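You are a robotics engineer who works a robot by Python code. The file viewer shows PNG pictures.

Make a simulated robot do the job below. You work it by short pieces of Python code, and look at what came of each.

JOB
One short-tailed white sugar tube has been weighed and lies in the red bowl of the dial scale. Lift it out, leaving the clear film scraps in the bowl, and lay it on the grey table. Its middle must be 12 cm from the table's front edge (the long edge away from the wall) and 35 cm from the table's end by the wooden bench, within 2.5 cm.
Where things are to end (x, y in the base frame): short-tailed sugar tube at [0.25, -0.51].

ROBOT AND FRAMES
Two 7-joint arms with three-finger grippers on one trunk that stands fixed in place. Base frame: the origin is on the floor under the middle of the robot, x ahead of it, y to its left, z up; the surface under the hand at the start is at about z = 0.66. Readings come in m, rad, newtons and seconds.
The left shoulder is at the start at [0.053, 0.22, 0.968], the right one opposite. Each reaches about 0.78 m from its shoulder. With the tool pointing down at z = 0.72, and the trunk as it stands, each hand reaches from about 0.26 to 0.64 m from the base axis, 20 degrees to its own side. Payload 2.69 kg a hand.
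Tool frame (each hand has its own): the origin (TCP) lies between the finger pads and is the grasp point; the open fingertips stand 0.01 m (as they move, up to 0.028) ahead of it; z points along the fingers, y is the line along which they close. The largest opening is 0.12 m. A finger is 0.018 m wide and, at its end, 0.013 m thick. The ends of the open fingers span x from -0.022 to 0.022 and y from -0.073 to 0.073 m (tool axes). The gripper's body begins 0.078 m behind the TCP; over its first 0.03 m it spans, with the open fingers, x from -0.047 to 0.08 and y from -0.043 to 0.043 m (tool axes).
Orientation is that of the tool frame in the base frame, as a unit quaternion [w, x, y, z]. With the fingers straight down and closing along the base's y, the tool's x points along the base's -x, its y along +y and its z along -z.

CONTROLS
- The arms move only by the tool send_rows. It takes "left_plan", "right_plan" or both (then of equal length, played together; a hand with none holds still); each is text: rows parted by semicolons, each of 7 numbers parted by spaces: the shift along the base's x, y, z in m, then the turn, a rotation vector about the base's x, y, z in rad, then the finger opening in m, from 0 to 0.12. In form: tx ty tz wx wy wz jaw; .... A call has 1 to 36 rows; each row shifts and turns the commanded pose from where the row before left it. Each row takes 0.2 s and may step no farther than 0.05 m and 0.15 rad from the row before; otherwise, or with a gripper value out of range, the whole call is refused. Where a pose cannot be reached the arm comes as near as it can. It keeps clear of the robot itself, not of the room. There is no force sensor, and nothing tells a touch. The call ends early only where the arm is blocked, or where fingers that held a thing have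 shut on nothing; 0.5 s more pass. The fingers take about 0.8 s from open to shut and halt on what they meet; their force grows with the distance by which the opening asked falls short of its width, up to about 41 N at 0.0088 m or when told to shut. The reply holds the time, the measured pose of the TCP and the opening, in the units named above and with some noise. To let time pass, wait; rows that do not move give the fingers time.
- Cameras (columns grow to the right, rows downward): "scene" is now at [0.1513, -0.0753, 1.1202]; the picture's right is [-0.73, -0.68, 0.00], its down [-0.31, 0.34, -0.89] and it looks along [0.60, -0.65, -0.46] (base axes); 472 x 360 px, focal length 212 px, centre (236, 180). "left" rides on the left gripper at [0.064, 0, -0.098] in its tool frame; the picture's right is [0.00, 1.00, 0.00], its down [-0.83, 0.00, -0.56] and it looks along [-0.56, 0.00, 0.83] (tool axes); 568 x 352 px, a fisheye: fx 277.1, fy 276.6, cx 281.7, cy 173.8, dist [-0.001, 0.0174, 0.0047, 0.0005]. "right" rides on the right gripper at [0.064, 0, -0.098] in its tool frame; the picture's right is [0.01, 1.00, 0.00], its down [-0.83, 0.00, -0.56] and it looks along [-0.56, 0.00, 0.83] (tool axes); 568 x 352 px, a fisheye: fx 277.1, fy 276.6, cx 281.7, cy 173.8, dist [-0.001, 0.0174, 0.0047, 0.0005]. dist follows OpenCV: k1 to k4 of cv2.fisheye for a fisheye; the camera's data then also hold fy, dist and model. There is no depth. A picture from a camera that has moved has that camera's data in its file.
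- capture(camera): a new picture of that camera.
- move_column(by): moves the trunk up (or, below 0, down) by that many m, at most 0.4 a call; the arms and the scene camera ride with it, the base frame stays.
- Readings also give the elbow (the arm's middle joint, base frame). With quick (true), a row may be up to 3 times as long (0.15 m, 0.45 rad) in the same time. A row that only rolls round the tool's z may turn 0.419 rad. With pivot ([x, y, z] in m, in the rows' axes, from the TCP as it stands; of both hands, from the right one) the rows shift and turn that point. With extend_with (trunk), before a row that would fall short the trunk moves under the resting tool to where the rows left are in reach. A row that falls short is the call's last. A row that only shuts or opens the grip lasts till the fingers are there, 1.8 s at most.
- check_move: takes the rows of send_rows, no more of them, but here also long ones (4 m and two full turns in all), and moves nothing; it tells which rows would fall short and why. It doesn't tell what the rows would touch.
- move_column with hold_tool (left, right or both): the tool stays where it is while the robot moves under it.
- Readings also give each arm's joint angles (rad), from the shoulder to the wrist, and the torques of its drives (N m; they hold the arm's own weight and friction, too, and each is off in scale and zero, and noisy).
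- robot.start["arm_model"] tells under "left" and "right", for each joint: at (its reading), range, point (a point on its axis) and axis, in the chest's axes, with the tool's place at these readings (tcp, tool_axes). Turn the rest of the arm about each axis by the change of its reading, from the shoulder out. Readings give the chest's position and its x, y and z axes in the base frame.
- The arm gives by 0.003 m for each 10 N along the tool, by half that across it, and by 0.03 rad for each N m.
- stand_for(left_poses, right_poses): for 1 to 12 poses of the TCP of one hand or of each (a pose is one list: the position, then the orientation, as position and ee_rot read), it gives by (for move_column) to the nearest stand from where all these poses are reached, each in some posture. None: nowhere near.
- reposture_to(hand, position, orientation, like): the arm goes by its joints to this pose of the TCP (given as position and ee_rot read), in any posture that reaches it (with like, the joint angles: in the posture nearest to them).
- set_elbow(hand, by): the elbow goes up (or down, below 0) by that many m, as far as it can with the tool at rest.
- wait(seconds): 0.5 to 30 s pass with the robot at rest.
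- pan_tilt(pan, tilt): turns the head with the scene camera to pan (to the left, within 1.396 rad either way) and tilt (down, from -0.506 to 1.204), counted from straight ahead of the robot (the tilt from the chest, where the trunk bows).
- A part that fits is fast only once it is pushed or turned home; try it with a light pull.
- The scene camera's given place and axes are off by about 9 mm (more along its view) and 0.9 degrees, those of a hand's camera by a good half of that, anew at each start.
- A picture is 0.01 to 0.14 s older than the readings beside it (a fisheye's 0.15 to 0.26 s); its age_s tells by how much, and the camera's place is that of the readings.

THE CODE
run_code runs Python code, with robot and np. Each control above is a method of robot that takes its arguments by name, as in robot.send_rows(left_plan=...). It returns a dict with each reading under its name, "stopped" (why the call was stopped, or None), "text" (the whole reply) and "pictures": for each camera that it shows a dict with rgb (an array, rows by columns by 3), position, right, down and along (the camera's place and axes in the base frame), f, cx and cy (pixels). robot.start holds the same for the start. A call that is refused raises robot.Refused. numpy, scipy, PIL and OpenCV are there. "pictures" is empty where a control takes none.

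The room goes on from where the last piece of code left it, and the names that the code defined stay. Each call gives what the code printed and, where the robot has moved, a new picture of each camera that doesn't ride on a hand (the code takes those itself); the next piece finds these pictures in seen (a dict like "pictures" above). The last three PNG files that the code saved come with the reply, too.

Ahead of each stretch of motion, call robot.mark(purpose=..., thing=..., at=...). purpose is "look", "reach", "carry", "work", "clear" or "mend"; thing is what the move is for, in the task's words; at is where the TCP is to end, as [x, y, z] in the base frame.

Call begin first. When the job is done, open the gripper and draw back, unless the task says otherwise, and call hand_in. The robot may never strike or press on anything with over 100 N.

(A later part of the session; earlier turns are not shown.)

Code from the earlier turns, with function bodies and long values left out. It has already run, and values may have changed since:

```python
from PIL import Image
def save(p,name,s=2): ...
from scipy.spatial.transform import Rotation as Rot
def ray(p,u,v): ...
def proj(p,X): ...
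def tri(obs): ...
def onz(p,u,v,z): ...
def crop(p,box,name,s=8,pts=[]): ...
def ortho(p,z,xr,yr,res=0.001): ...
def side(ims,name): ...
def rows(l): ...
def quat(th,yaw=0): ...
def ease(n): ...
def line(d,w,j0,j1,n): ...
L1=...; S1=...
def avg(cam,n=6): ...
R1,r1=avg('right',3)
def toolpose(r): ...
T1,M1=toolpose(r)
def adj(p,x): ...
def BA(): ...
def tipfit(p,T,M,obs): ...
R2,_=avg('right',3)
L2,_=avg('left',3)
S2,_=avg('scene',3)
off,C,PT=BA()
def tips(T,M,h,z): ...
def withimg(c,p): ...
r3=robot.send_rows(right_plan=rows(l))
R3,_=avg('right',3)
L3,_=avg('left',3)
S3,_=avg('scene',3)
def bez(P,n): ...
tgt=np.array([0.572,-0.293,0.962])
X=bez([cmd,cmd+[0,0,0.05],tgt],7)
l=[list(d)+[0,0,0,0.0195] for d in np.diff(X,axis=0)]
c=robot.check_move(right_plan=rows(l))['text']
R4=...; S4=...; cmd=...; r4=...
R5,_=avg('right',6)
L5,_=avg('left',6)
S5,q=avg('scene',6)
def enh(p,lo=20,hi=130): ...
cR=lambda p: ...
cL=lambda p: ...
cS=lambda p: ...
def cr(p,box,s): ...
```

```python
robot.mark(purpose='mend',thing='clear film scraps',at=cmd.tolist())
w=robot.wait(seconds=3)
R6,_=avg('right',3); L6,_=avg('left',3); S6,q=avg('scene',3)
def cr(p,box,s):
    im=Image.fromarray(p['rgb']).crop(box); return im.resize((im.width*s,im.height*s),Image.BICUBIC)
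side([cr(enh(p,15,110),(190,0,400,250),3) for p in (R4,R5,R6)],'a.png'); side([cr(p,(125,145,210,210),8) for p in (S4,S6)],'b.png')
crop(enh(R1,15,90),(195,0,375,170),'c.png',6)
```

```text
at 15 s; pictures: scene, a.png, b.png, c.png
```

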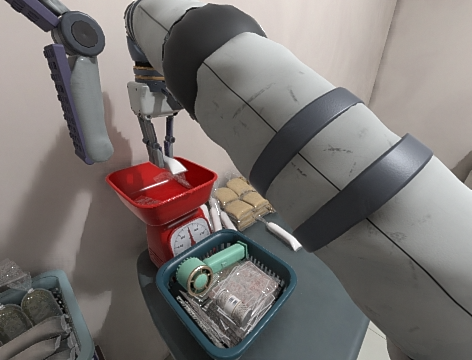

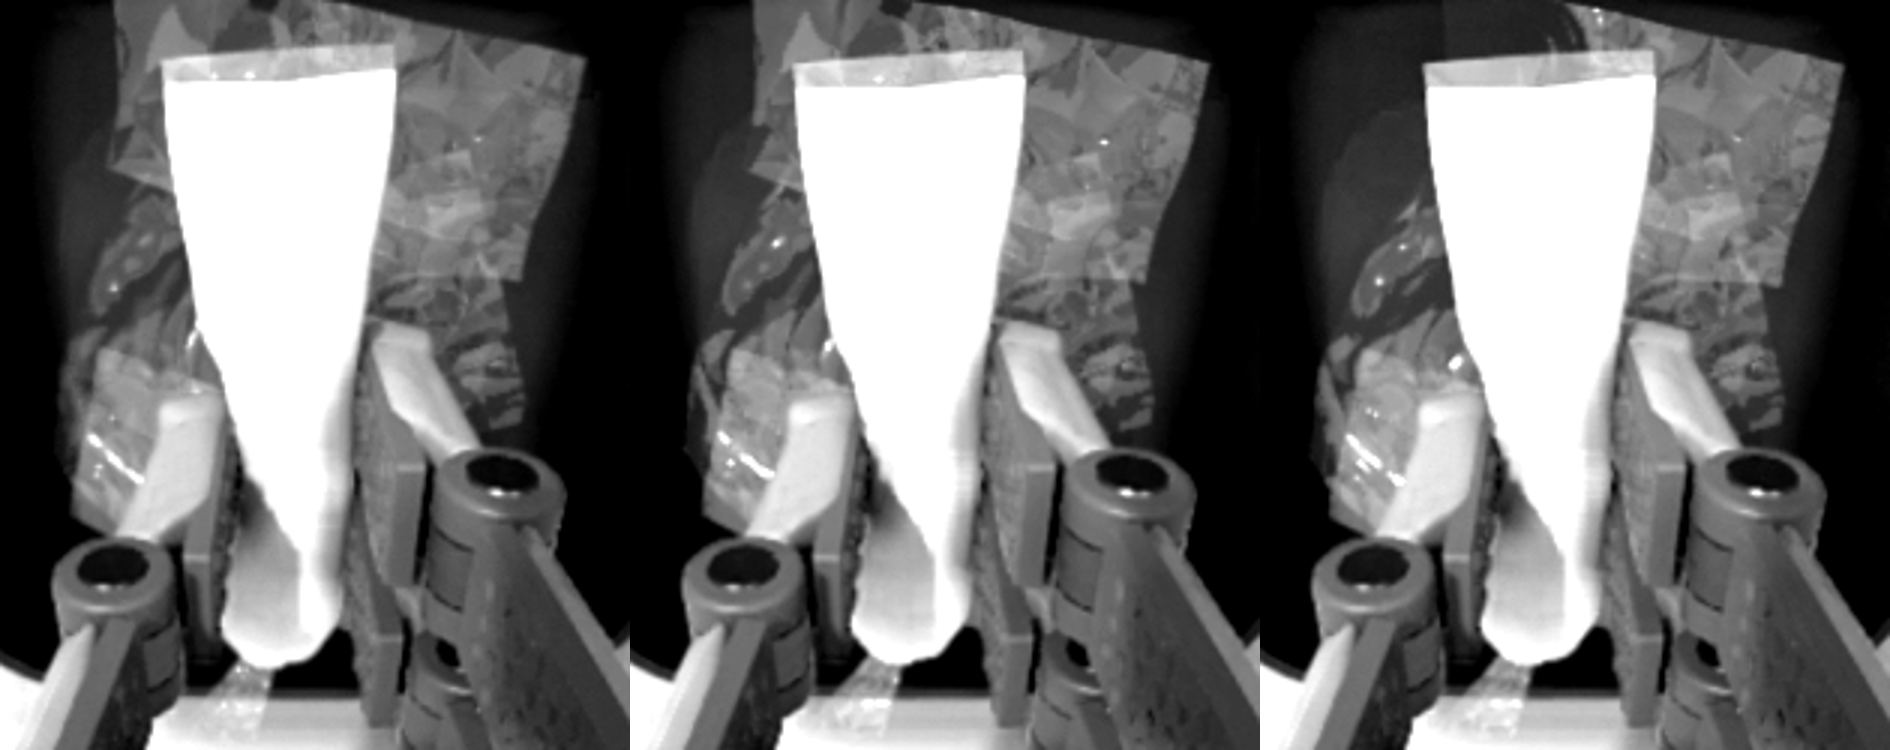

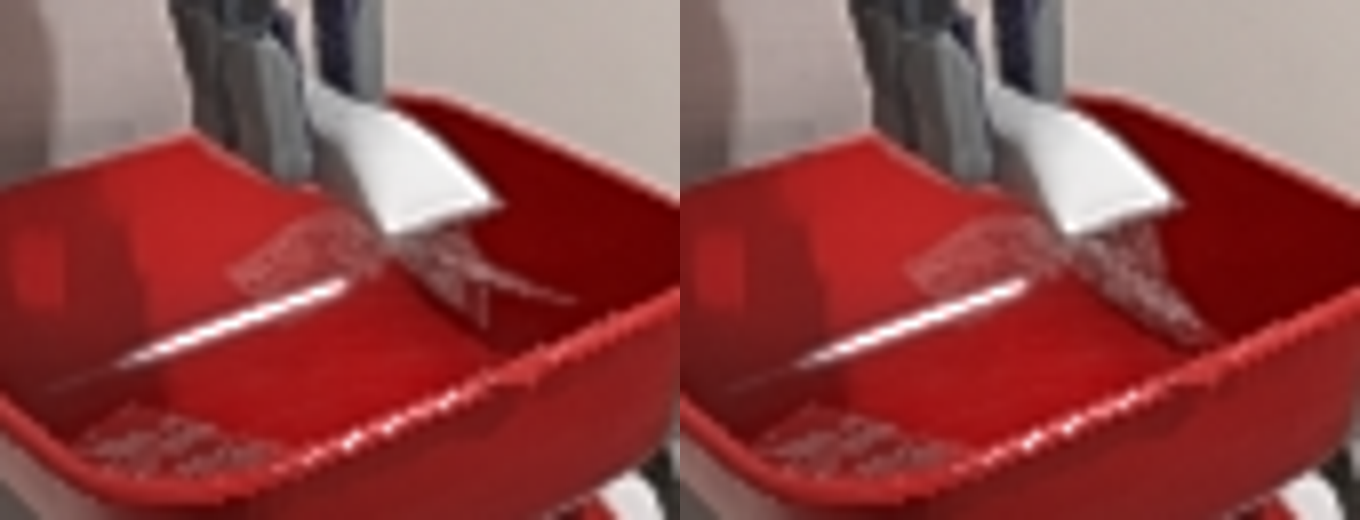

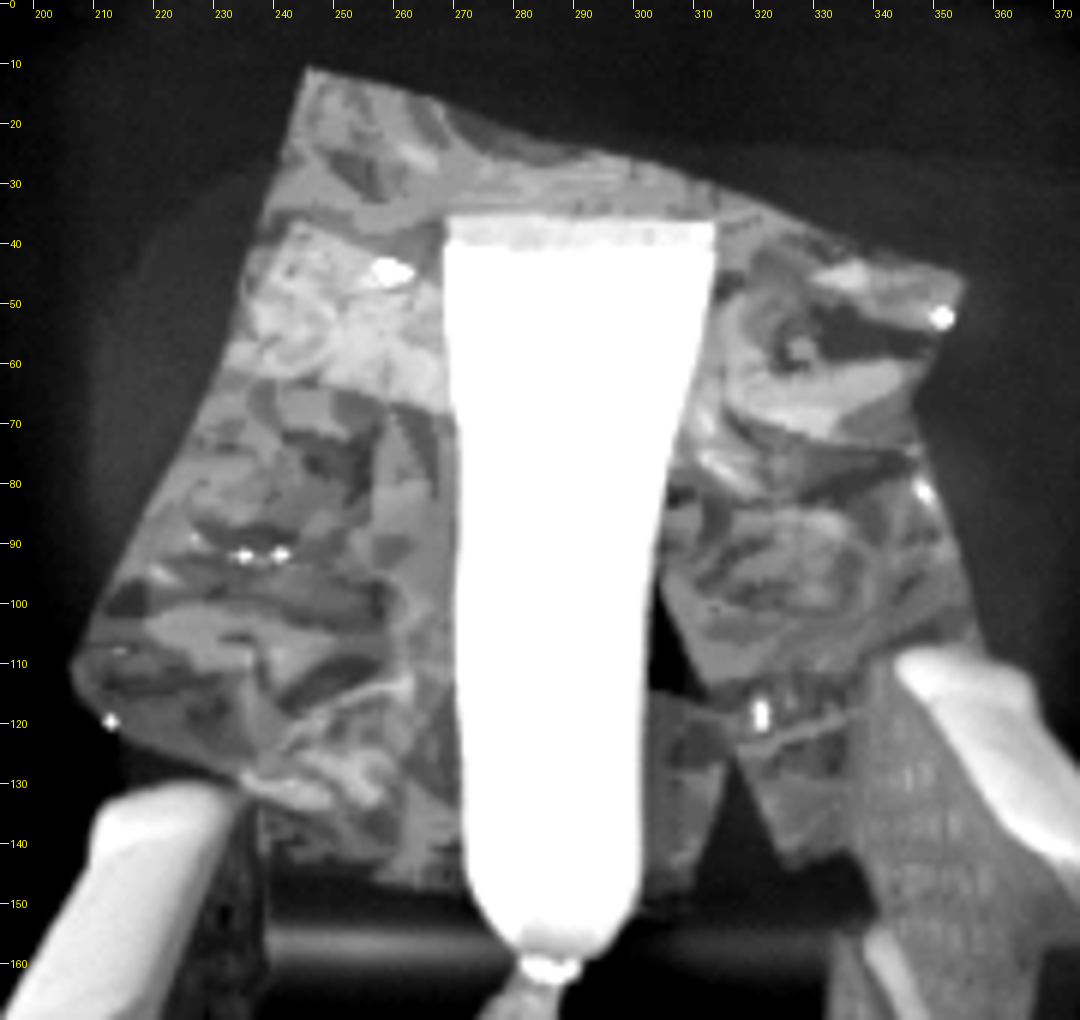

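```python
T4,M4=toolpose(r4)
def ony(p,u,v,y):
    o,d=ray(p,u,v); return (o+d*(y-o[1])/d[1]).round(4)
S7,_=avg('scene',12); L7,_=avg('left',8); R7,_=avg('right',3)
s=cS(S7)
for (u,v) in [(313,92),(330,92),(300,2),(330,9),(223,116),(213,168),(208,150)]:
    print((u,v),[(z,onz(cR(R7),u,v,z)[:2],proj(s,onz(cR(R7),u,v,z)).round(1),proj(cL(L7),onz(cR(R7),u,v,z)).round(1)) for z in (0.93,0.92)])
ring=[np.array([0.543,-0.293+0.012*np.cos(a),0.943+0.012*np.sin(a)]) for a in np.linspace(0,2*np.pi,13)]
crop(enh(s,10,140),(140,145,200,195),'a.png',18,ring+tips(T4,M4,.009,.026))
crop(enh(cL(L7),10,160),(105,225,165,295),'b.png',14,ring+tips(T4,M4,.009,.026))
crop(R7,(190,0,400,250),'c.png',4)
```

```text
(313, 92) [(0.93, array([ 0.5477, -0.2795]), array([165.9, 169.8]), array([133.2, 258.2])), (0.92, array([ 0.5515, -0.2783]), array([165.1, 173.7]), array([136.6, 255.2]))]
(330, 92) [(0.93, array([ 0.5474, -0.271 ]), array([162.3, 171. ]), array([137.5, 258.5])), (0.92, array([ 0.5511, -0.2691]), array([161.3, 175. ]), array([141.2, 255.5]))]
(300, 2) [(0.93, array([ 0.5034, -0.2874]), array([180.9, 174.8]), array([119.1, 239.2])), (0.92, array([ 0.5037, -0.2868]), array([181.1, 179.3]), array([121.9, 234.8]))]
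(330, 9) [(0.93, array([ 0.506 , -0.2739]), array([174.4, 176.5]), array([126.8, 241. ])), (0.92, array([ 0.5065, -0.2722]), array([174.1, 181.2]), array([130.2, 236.7]))]
(223, 116) [(0.93, array([ 0.5612, -0.3259]), array([180.9, 162.2]), array([113.6, 260.7])), (0.92, array([ 0.566 , -0.3283]), array([181. , 165.4]), array([115.7, 258. ]))]
(213, 168) [(0.93, array([ 0.5953, -0.3359]), array([176.4, 157.5]), array([116.7, 272.1])), (0.92, array([ 0.6027, -0.339 ]), array([176.3, 160.2]), array([118.8, 270.1]))]
(208, 150) [(0.93, array([ 0.5825, -0.3371]), array([179.8, 158.7]), array([113.3, 267.7])), (0.92, array([ 0.5889, -0.3403]), array([179.9, 161.5]), array([115.3, 265.4]))]
at 17 s; pictures: a.png, b.png, c.png
```

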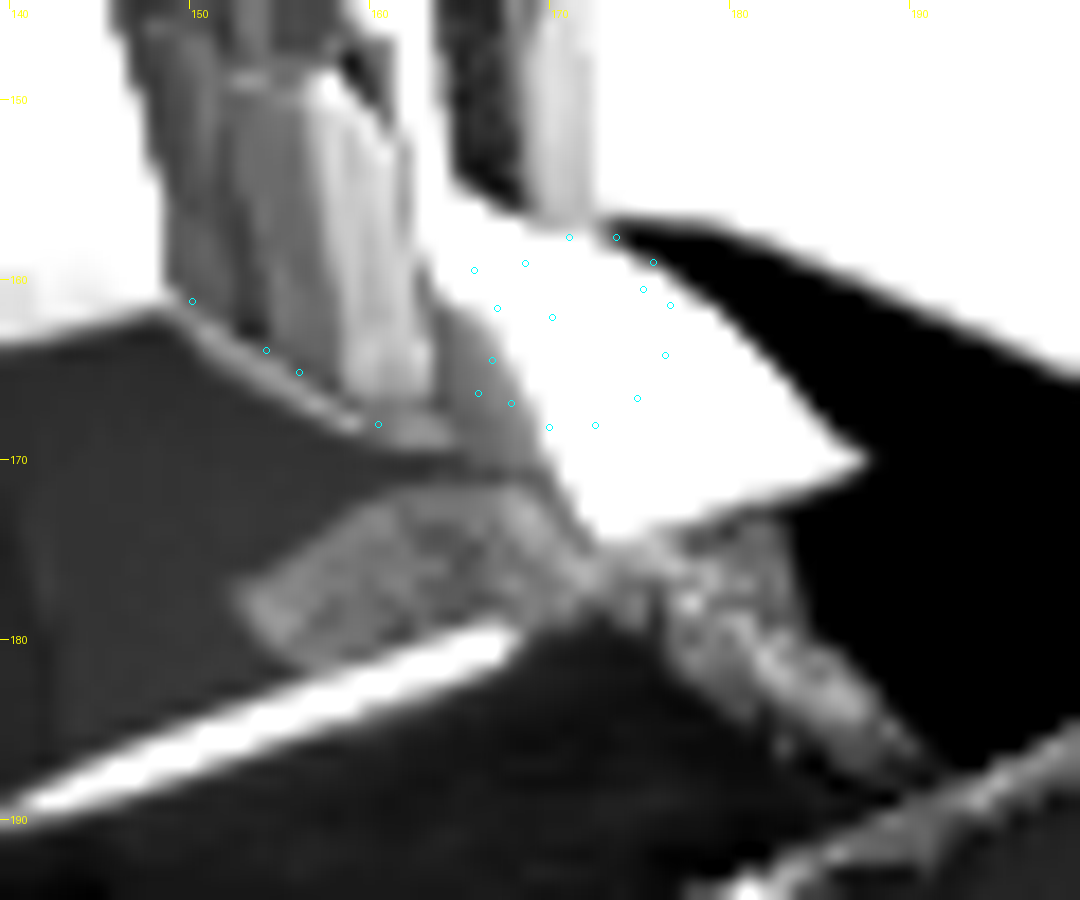

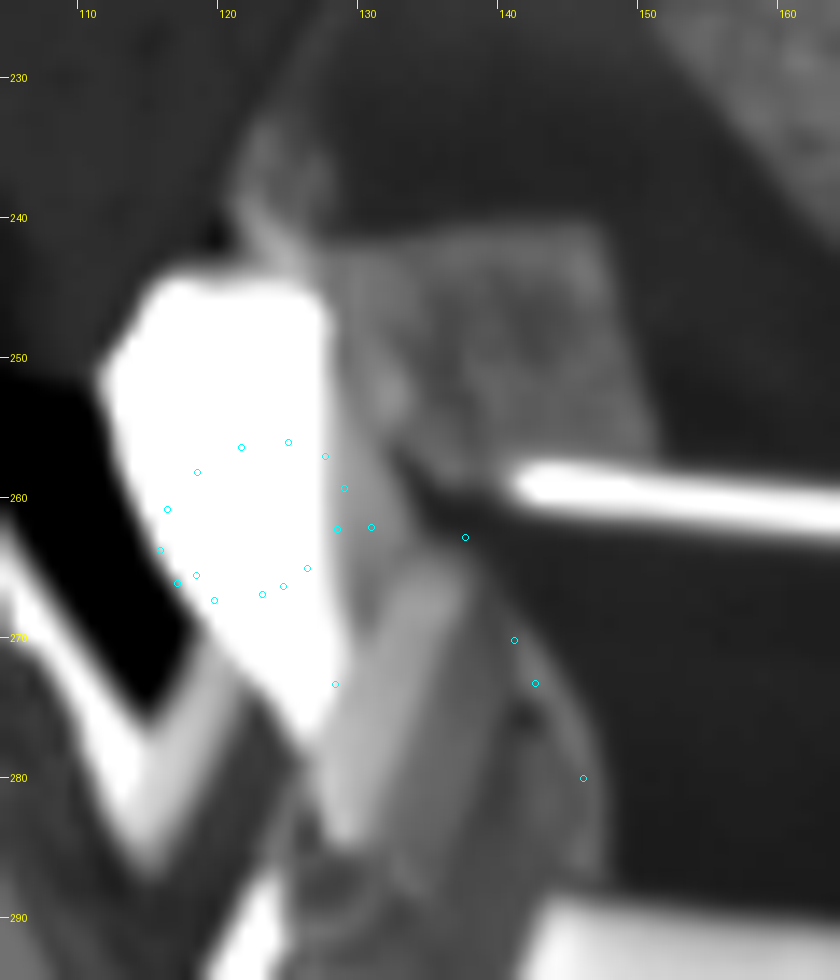

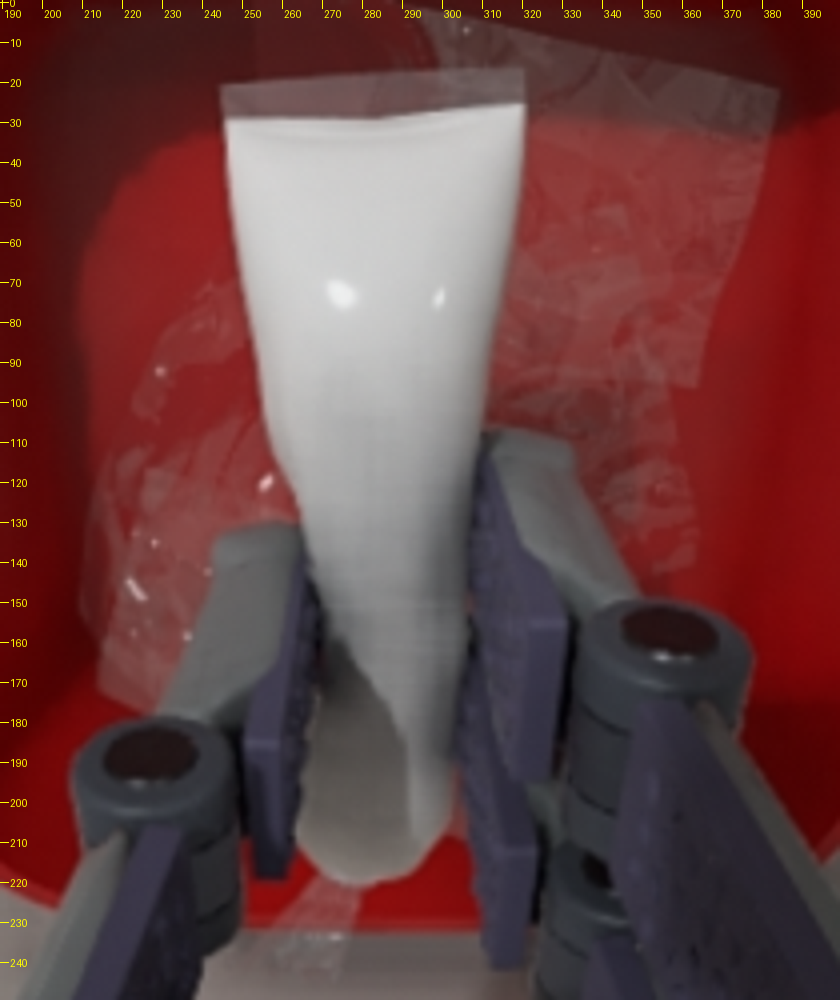

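```python
tgt=np.array([0.598,-0.288,0.876])
X=bez([cmd,[0.595,-0.305,0.94],[0.598,-0.308,0.905],tgt],8)
l=[list(d)+[0,0,0,0.0195] for d in np.diff(X,axis=0)]+[[0,0,0,0,0,0,0.042]]
c=robot.check_move(right_plan=rows(l))['text']; print(c)
if c.startswith('every'):
    robot.mark(purpose='mend',thing='short-tailed sugar tube with clear film scraps hanging on it',at=tgt.tolist())
    r8=robot.send_rows(right_plan=rows(l)); cmd=tgt; print(r8['right_position'],r8['right_gripper_width'],r8['stopped'])
    R8,_=avg('right',3); L8,_=avg('left',3); S8,_=avg('scene',3)
    crop(R8,(140,0,430,260),'a.png',4); crop(S8,(115,140,225,260),'b.png',8); crop(L8,(90,200,210,320),'c.png',7)
```

```text
every row is in reach
[0.5977, -0.2891, 0.8755] 0.0415 None
at 21 s; pictures: scene, a.png, b.png, c.png
```

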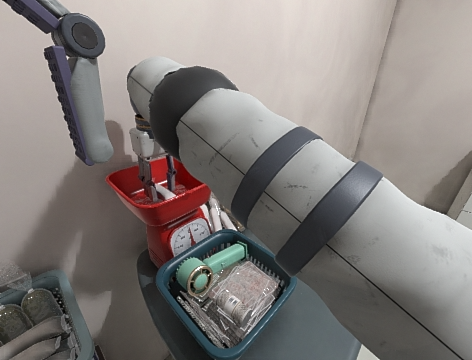

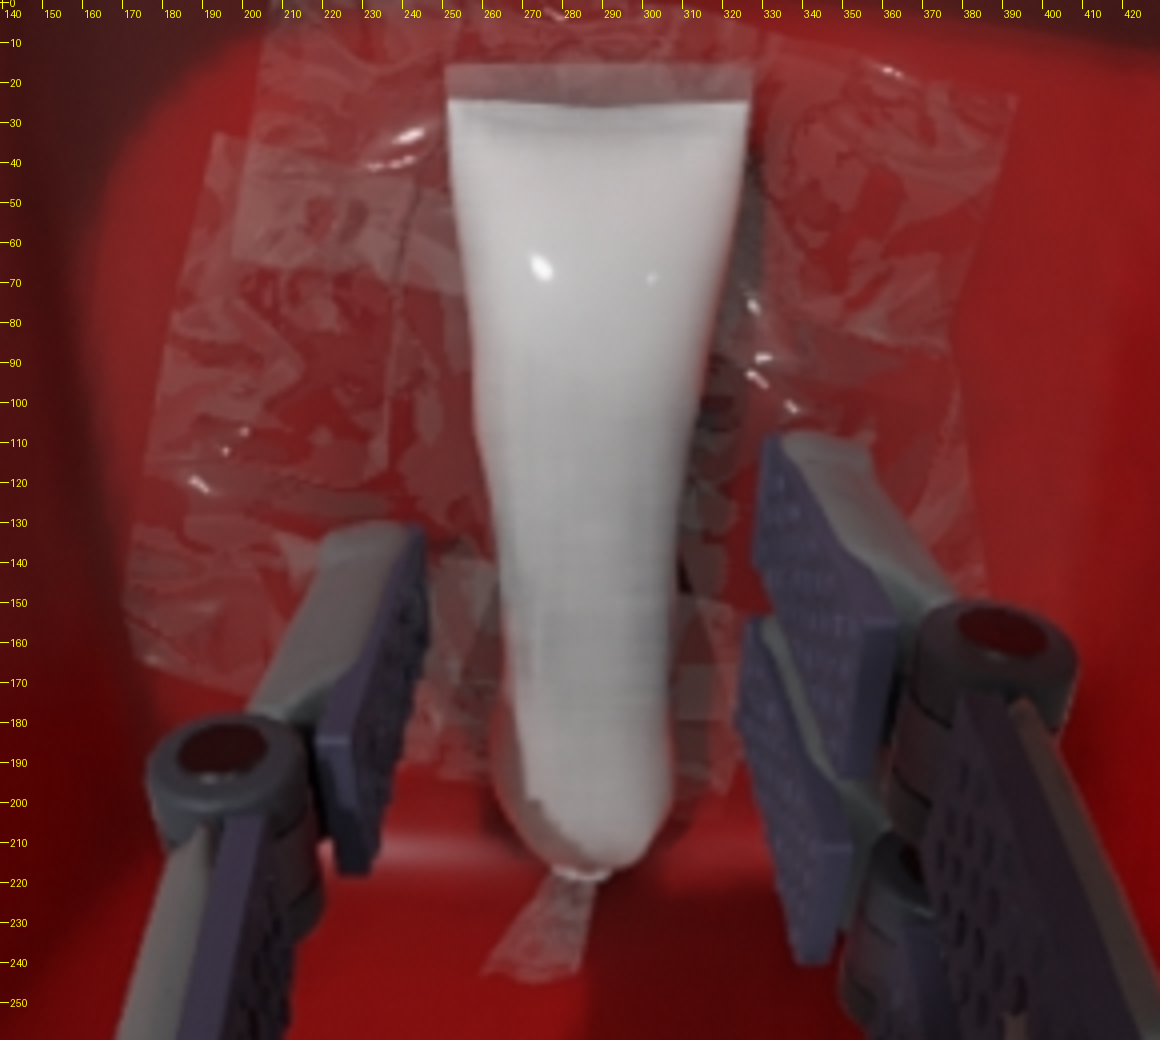

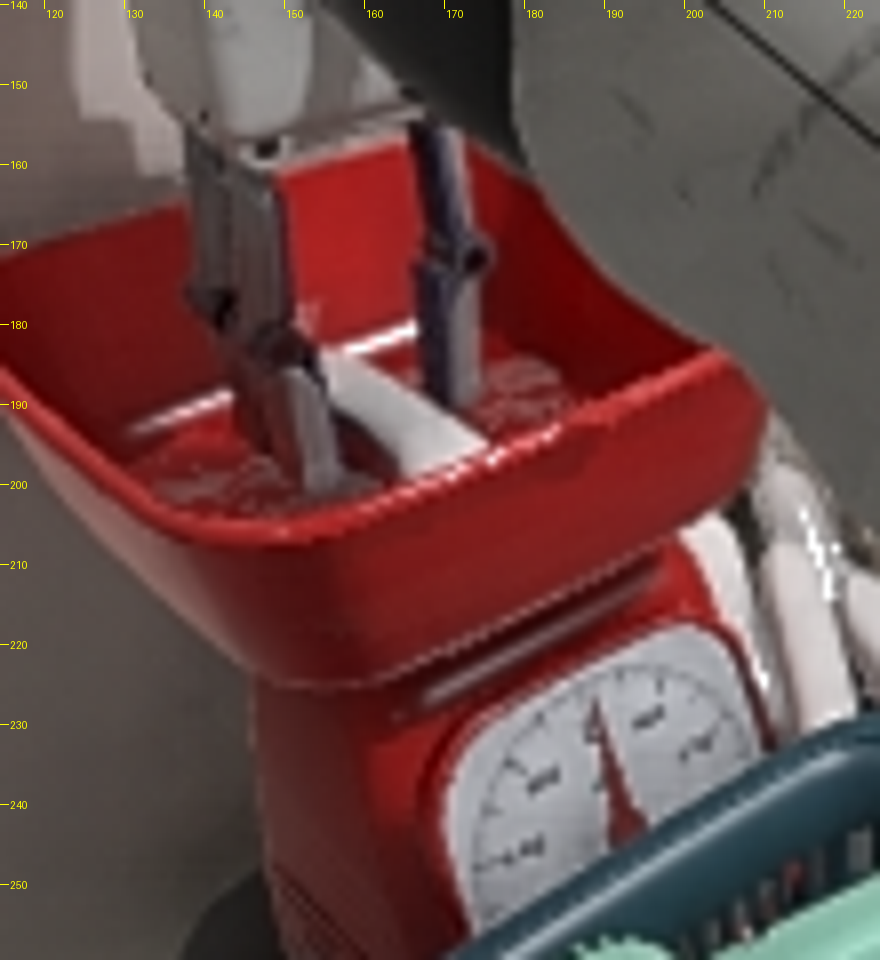

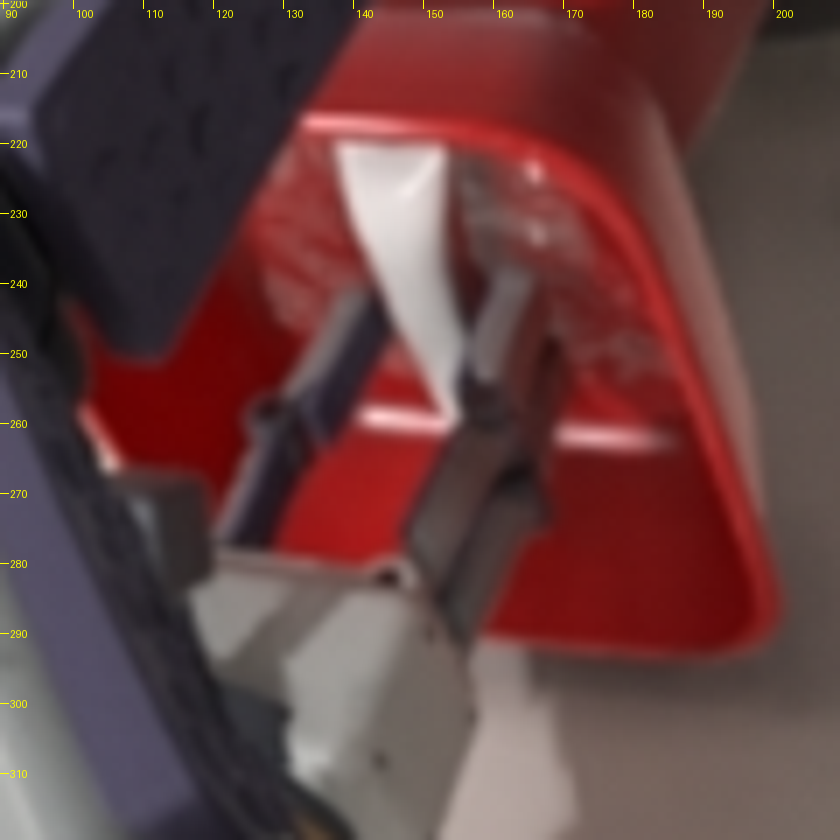

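```python
g=np.array([0.597,-0.2885,0.880]); tgt=np.array([0.592,-0.289,0.925])
l=[list(g-cmd)+[0,0,0,0.042],[0,0,0,0,0,0,0.0195]]+line(tgt-g,[0,0,0],0.0195,0.0195,5)
c=robot.check_move(right_plan=rows(l))['text']; print(c)
if c.startswith('every'):
    robot.mark(purpose='mend',thing='short-tailed sugar tube',at=tgt.tolist())
    r9=robot.send_rows(right_plan=rows(l)); cmd=tgt; print(r9['right_position'],r9['right_gripper_width'],r9['stopped'])
    R9,_=avg('right',2); L9,_=avg('left',3); S9,_=avg('scene',3)
    crop(R9,(140,0,430,260),'a.png',4); crop(S9,(115,140,225,230),'b.png',9); crop(L9,(90,200,210,320),'c.png',7)
```

```text
every row is in reach
[0.5919, -0.2895, 0.9254] 0.0198 None
at 25 s; pictures: scene, a.png, b.png, c.png
```

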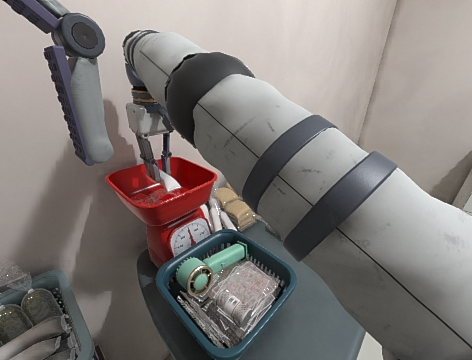

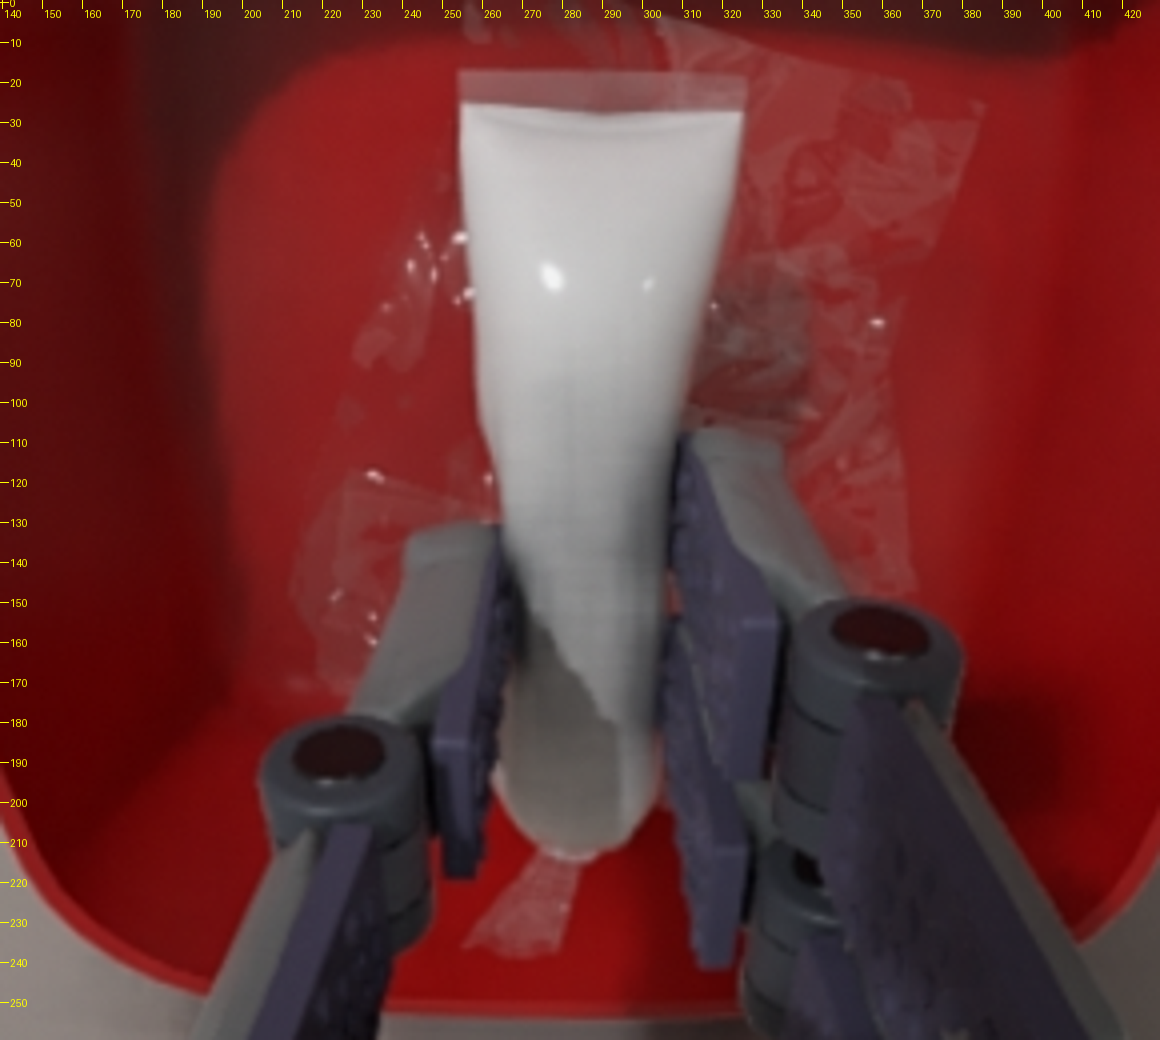

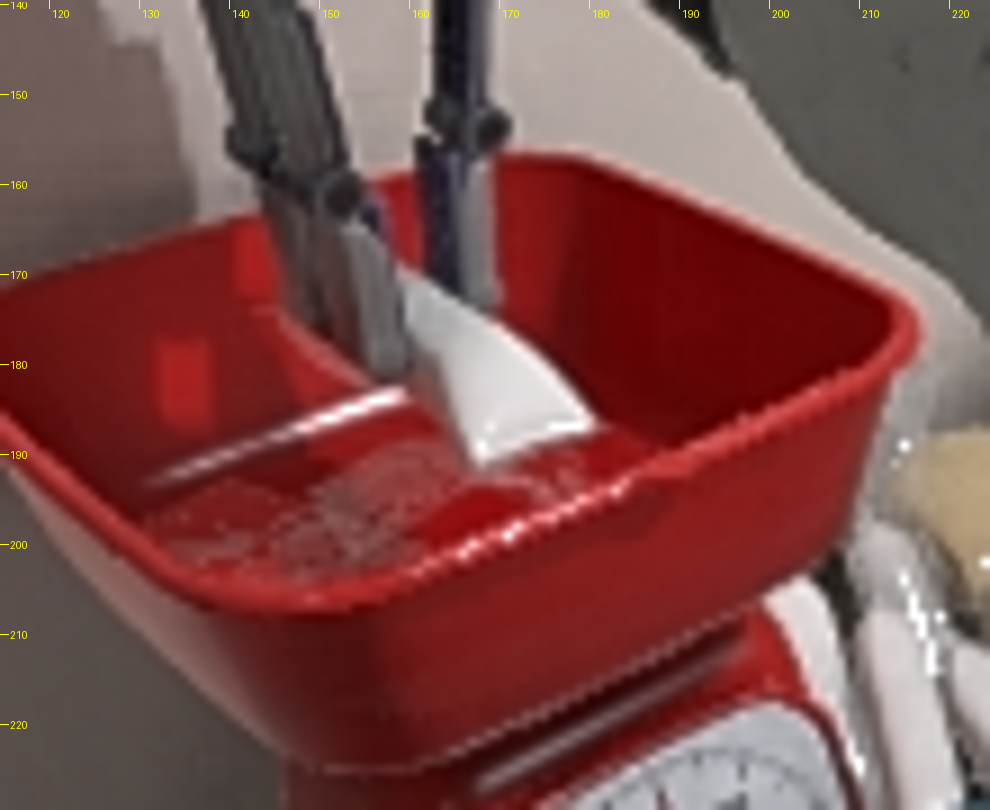

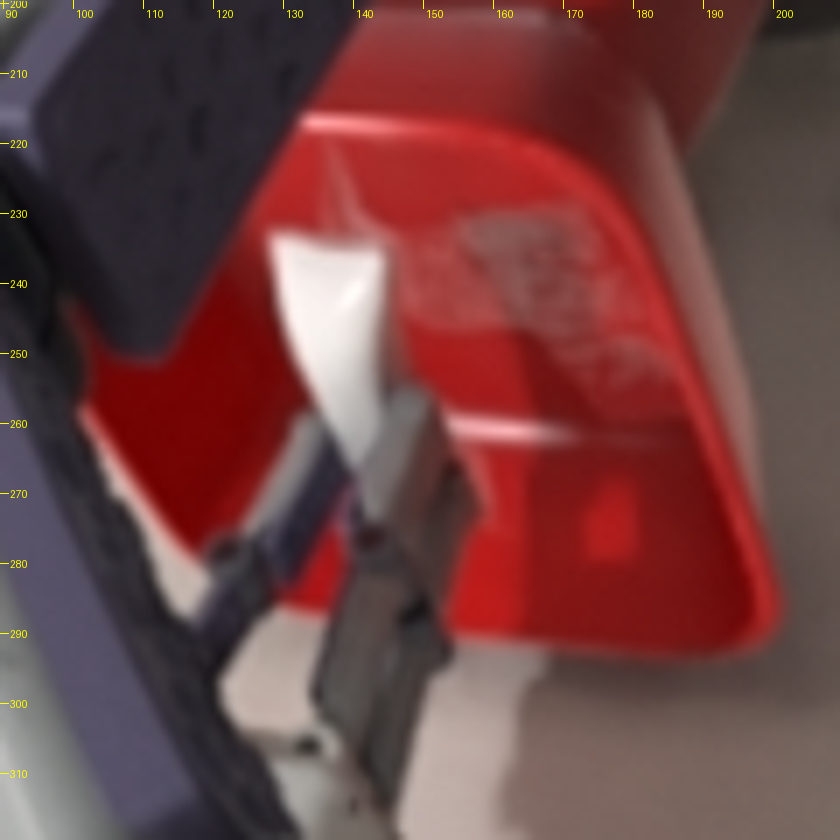

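```python
import time
t=time.time()
w=robot.wait(seconds=4); print(time.time()-t)
R10,_=avg('right',2); L10,_=avg('left',6); S10,_=avg('scene',8)
side([cr(enh(p,15,110),(190,0,400,250),4) for p in (R9,R10)],'a.png')
crop(enh(S10,10,140),(128,160,200,210),'b.png',15); crop(enh(L10,10,160),(115,212,195,290),'c.png',12)
```

```text
11.871470212936401
at 29 s; pictures: scene, a.png, b.png, c.png
```

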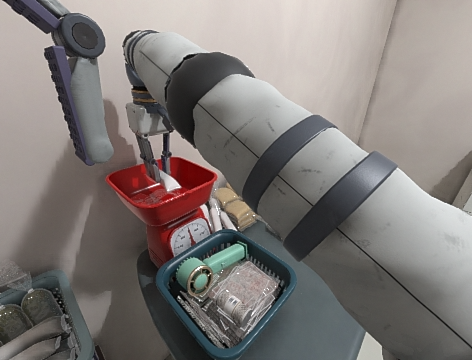

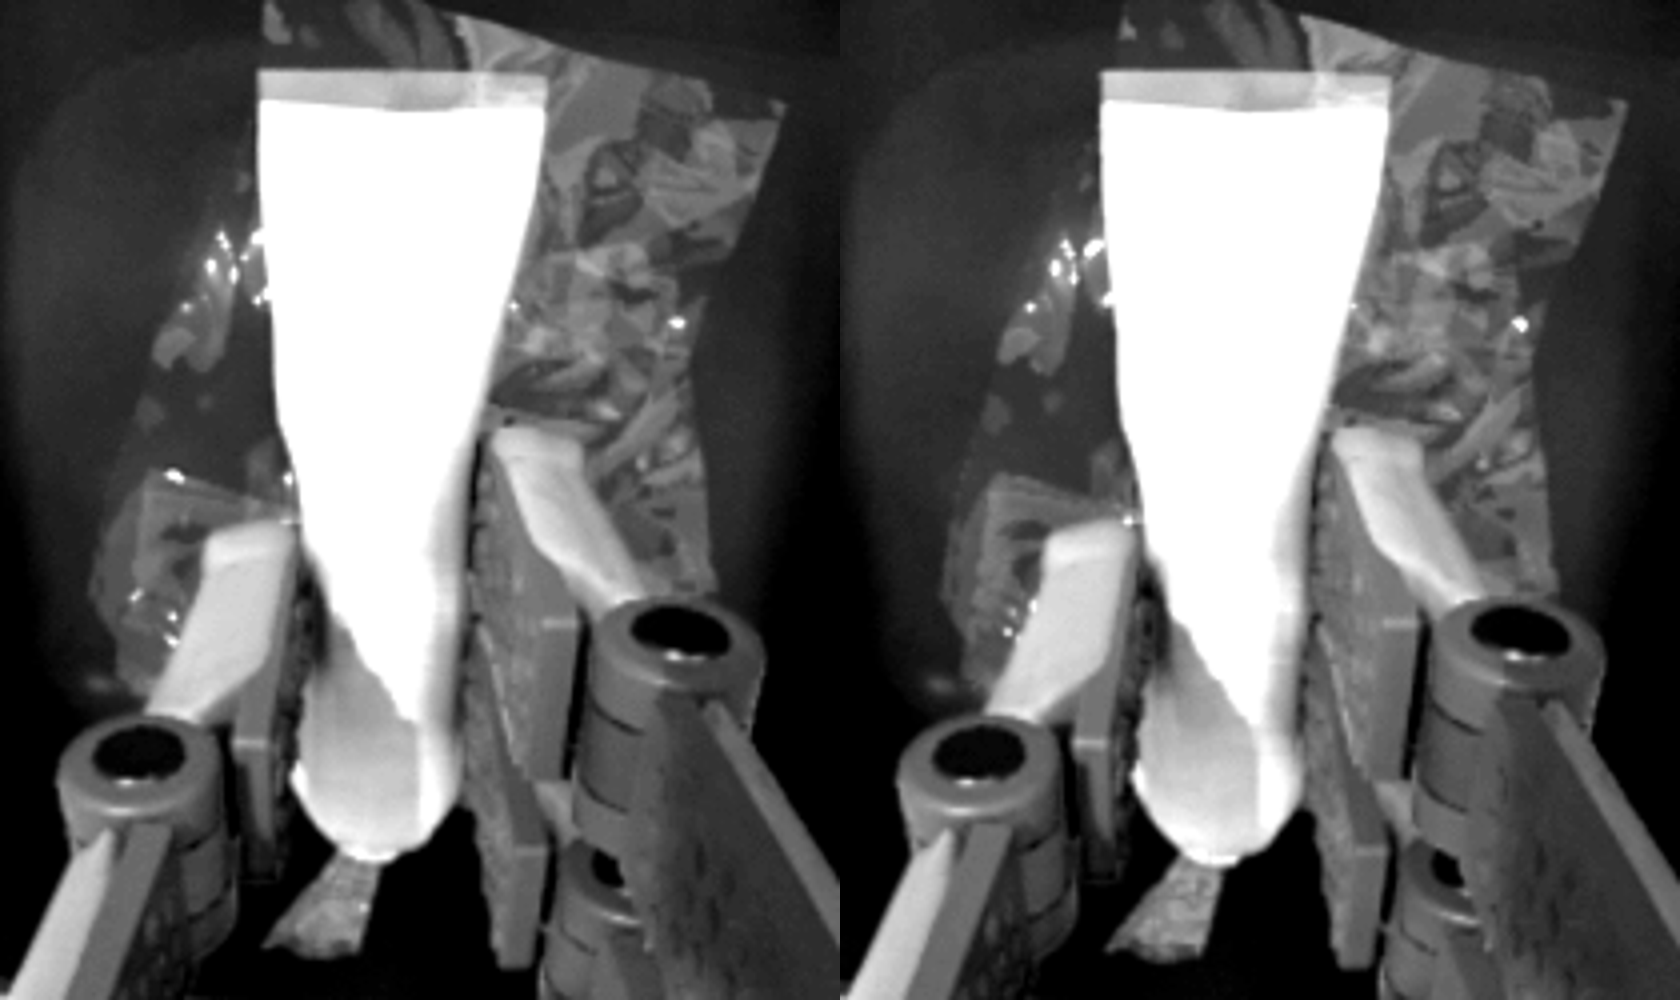

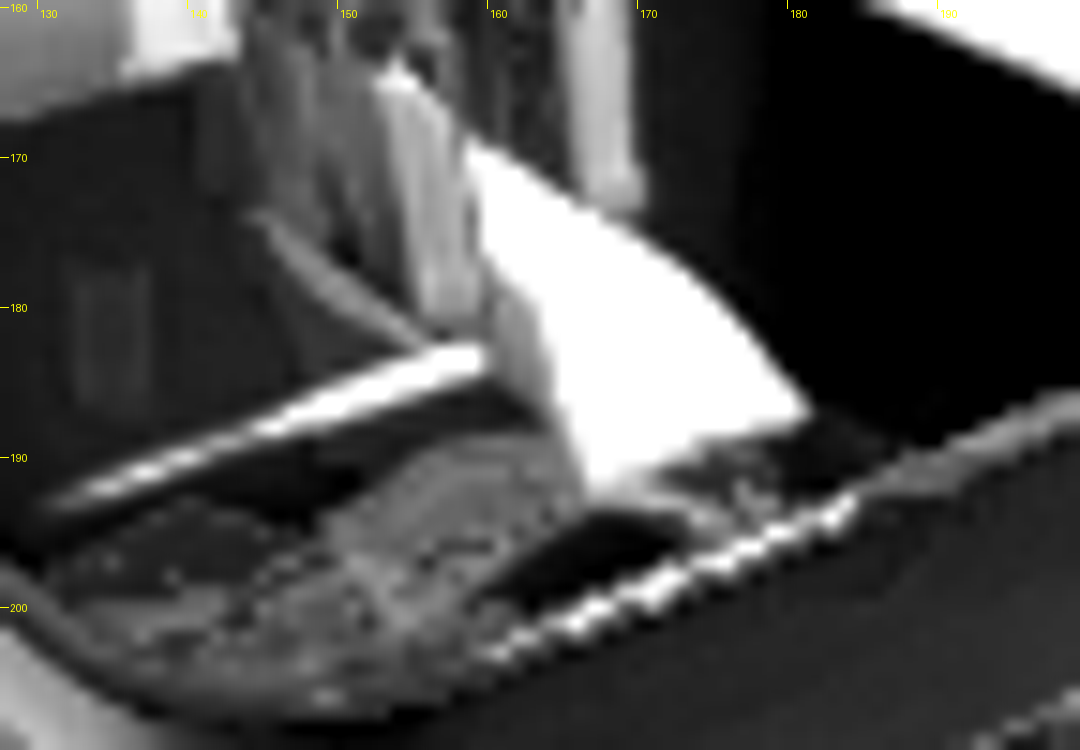

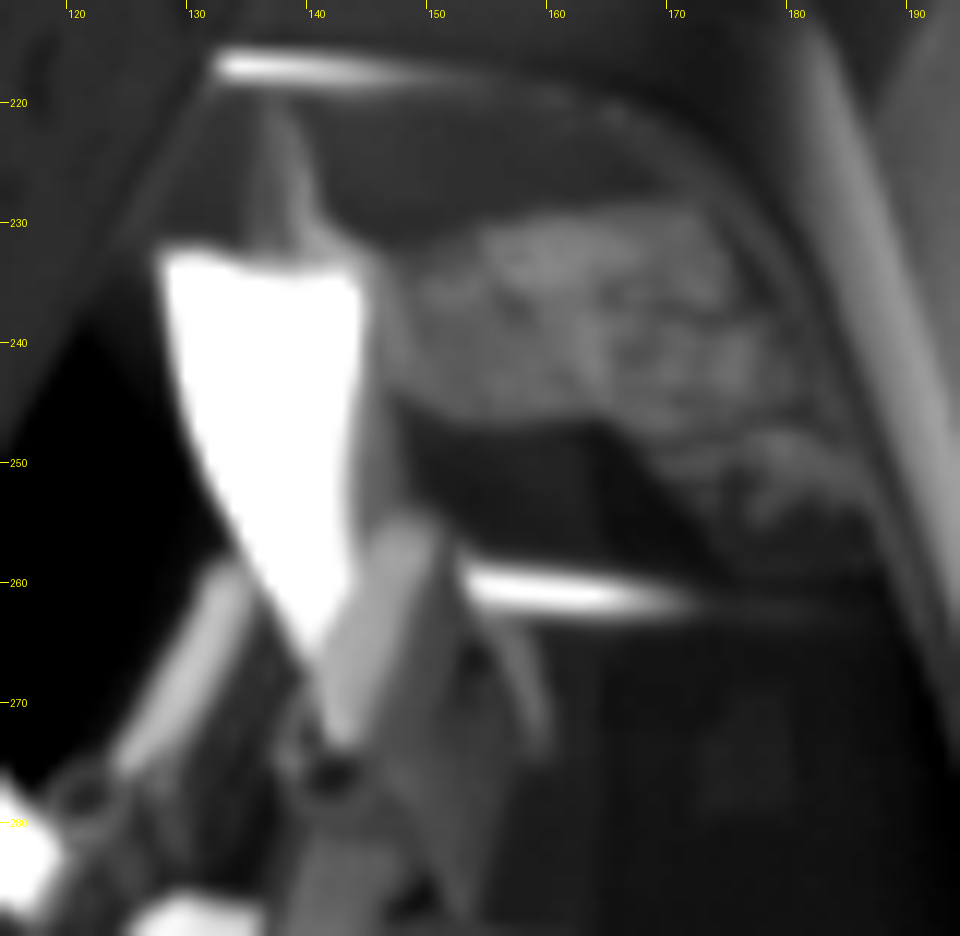

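```python
rad=np.radians
RD=Rot.from_quat([0,1,0,0])
Rx=lambda a:Rot.from_rotvec([rad(a),0,0]); Ry=lambda a:Rot.from_rotvec([0,rad(a),0]); Rz=lambda a:Rot.from_rotvec([0,0,rad(a)])
cur={'right':(cmd.copy(),Ry(-4)*RD),'left':(np.array(robot.start['left_position']),RD)}
def rpose(c,psi,beta,phi):
    Rr=Rz(psi)*Ry(beta)*Rx(phi)*Ry(-4)*RD
    return np.array(c)-Rr.apply([0,0,0.026]),Rr
def lpose(c,psi,beta,s,dn,psil,al,lat=0):
    F=Rz(psi)*Ry(beta); Rl=Rz(psil)*Ry(-(90-al))*RD
    return np.array(c)+F.apply([s,lat,-dn]),Rl
def seq(h,poses,j):
    p,Rr=cur[h]; l=[]
    for (q,Q),jj in zip(poses,j):
        l.append(list(q-p)+list((Q*Rr.inv()).as_rotvec())+[jj]); p,Rr=q,Q
    return l
SH={'left':np.array([0.054,0.22,0.966]),'right':np.array([0.054,-0.22,0.966])}
wd=lambda h,P: np.linalg.norm(P[0]-P[1].apply([0,0,0.2205])-SH[h])
for psi,beta,phi,psil,al,z in [(-25,0,35,-30,10,1.03),(-30,0,35,-35,15,1.02),(-45,5,35,-45,20,1.01),(-55,15,40,-52,25,1.0),(-60,20,40,-55,30,0.995),(-70,25,40,-60,30,0.995),(-60,15,30,-55,25,1.0)]:
    c=[0.57,-0.285,z]
    Pr=rpose(c,psi,beta,phi)
    Ls=[lpose(c,psi,beta,s,0.04,psil,al) for s in (-0.13,-0.05,-0.05,0.01,0.01)]
    t=robot.check_move(right_plan=rows(seq('right',[Pr]*5,[.0195]*5)),left_plan=rows(seq('left',Ls,[.07,.07,0,.06,0])))['text']
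    print((psi,beta,phi,psil,al,z),round(wd('right',Pr),3),[round(wd('left',P),3) for P in Ls],t,'\n')
```

```text
(-25, 0, 35, -30, 10, 1.03) 0.547 [np.float64(0.406), np.float64(0.474), np.float64(0.474), np.float64(0.527), np.float64(0.527)] left hand would fall short: row 4, 5 (row 4: the arm would meet the robot's body; short by 0.02 m and 0.0 rad; no clear posture reaches the last pose from here; it does with the tool turned by [-0.035, 0.017, -0.262] rad about the base axes; with extend_with the robot looks for a place from which the rows are in reach) 

(-30, 0, 35, -35, 15, 1.02) 0.532 [np.float64(0.398), np.float64(0.471), np.float64(0.471), np.float64(0.527), np.float64(0.527)] left hand would fall short: row 4, 5 (row 4: the arm would meet the robot's body; short by 0.019 m and 0.0 rad; the last pose is in reach with the trunk moved by 0.05 m; with extend_with the robot looks for a place from which the rows are in reach) 

(-45, 5, 35, -45, 20, 1.01) 0.511 [np.float64(0.393), np.float64(0.469), np.float64(0.469), np.float64(0.527), np.float64(0.527)] every row is in reach 

(-55, 15, 40, -52, 25, 1.0) 0.496 [np.float64(0.412), np.float64(0.479), np.float64(0.479), np.float64(0.531), np.float64(0.531)] every row is in reach 

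(-60, 20, 40, -55, 30, 0.995) 0.492 [np.float64(0.435), np.float64(0.493), np.float64(0.493), np.float64(0.54), np.float64(0.54)] every row is in reach 

(-70, 25, 40, -60, 30, 0.995) 0.476 [np.float64(0.459), np.float64(0.504), np.float64(0.504), np.float64(0.543), np.float64(0.543)] every row is in reach 

(-60, 15, 30, -55, 25, 1.0) 0.519 [np.float64(0.42), np.float64(0.483), np.float64(0.483), np.float64(0.533), np.float64(0.533)] every row is in reach
at 29 s; pictures: scene
```

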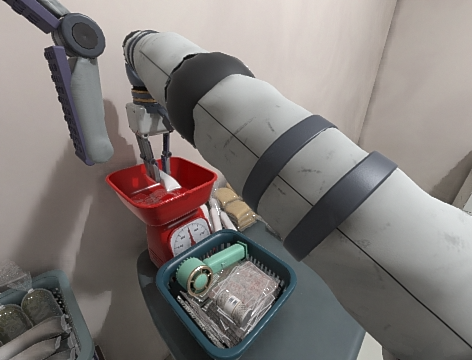

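```python
psi,beta,phi,psil,al=-32,6,35,-45,22
c=np.array([0.572,-0.280,1.02])
Pr=rpose(c,psi,beta,phi)
Pa=lpose(c,psi,beta,-0.045,0.04,psil,al,0.0); Pc=lpose(c,psi,beta,0.01,0.04,psil,al,-0.008)
Pp=(Pa[0]-Rz(psil).apply([0.085,0,-0.005]),Pa[1])
Pr2=(Pr[0]+np.array([-0.005,-0.005,0.035]),Pr[1])
print(Pr[0],Pp[0],Pa[0],Pc[0],wd('right',Pr),wd('right',Pr2))
print(robot.check_move(right_plan=rows(seq('right',[Pr,Pr,Pr,Pr2],[.0195]*4)),left_plan=rows(seq('left',[Pp,Pa,Pc,Pc],[.07,.07,0,0])))['text'])
T3,M3=toolpose(r3)
box=[T3+M3@[x,y,z] for x in (0.08,0.10) for y in (0.015,) for z in (-0.078,-0.098,-0.118)]
crop(cL(L3),(70,240,170,340),'a.png',8,box)
box=[T1+M1@[x,y,z] for x in (0.08,0.10,-0.047) for y in (0.015,) for z in (-0.078,-0.098,-0.118)]
crop(cS(S1),(110,40,220,140),'b.png',8,box)
```

```text
[ 0.56447028 -0.29283715  1.04131926] [ 0.47039701 -0.19396452  0.98992291] [ 0.53050109 -0.2540686   0.98492291] [ 0.57264886 -0.28983888  0.97917384] 0.5459659102049789 0.5609218503612007
every row is in reach
at 29 s; pictures: scene, a.png, b.png
```

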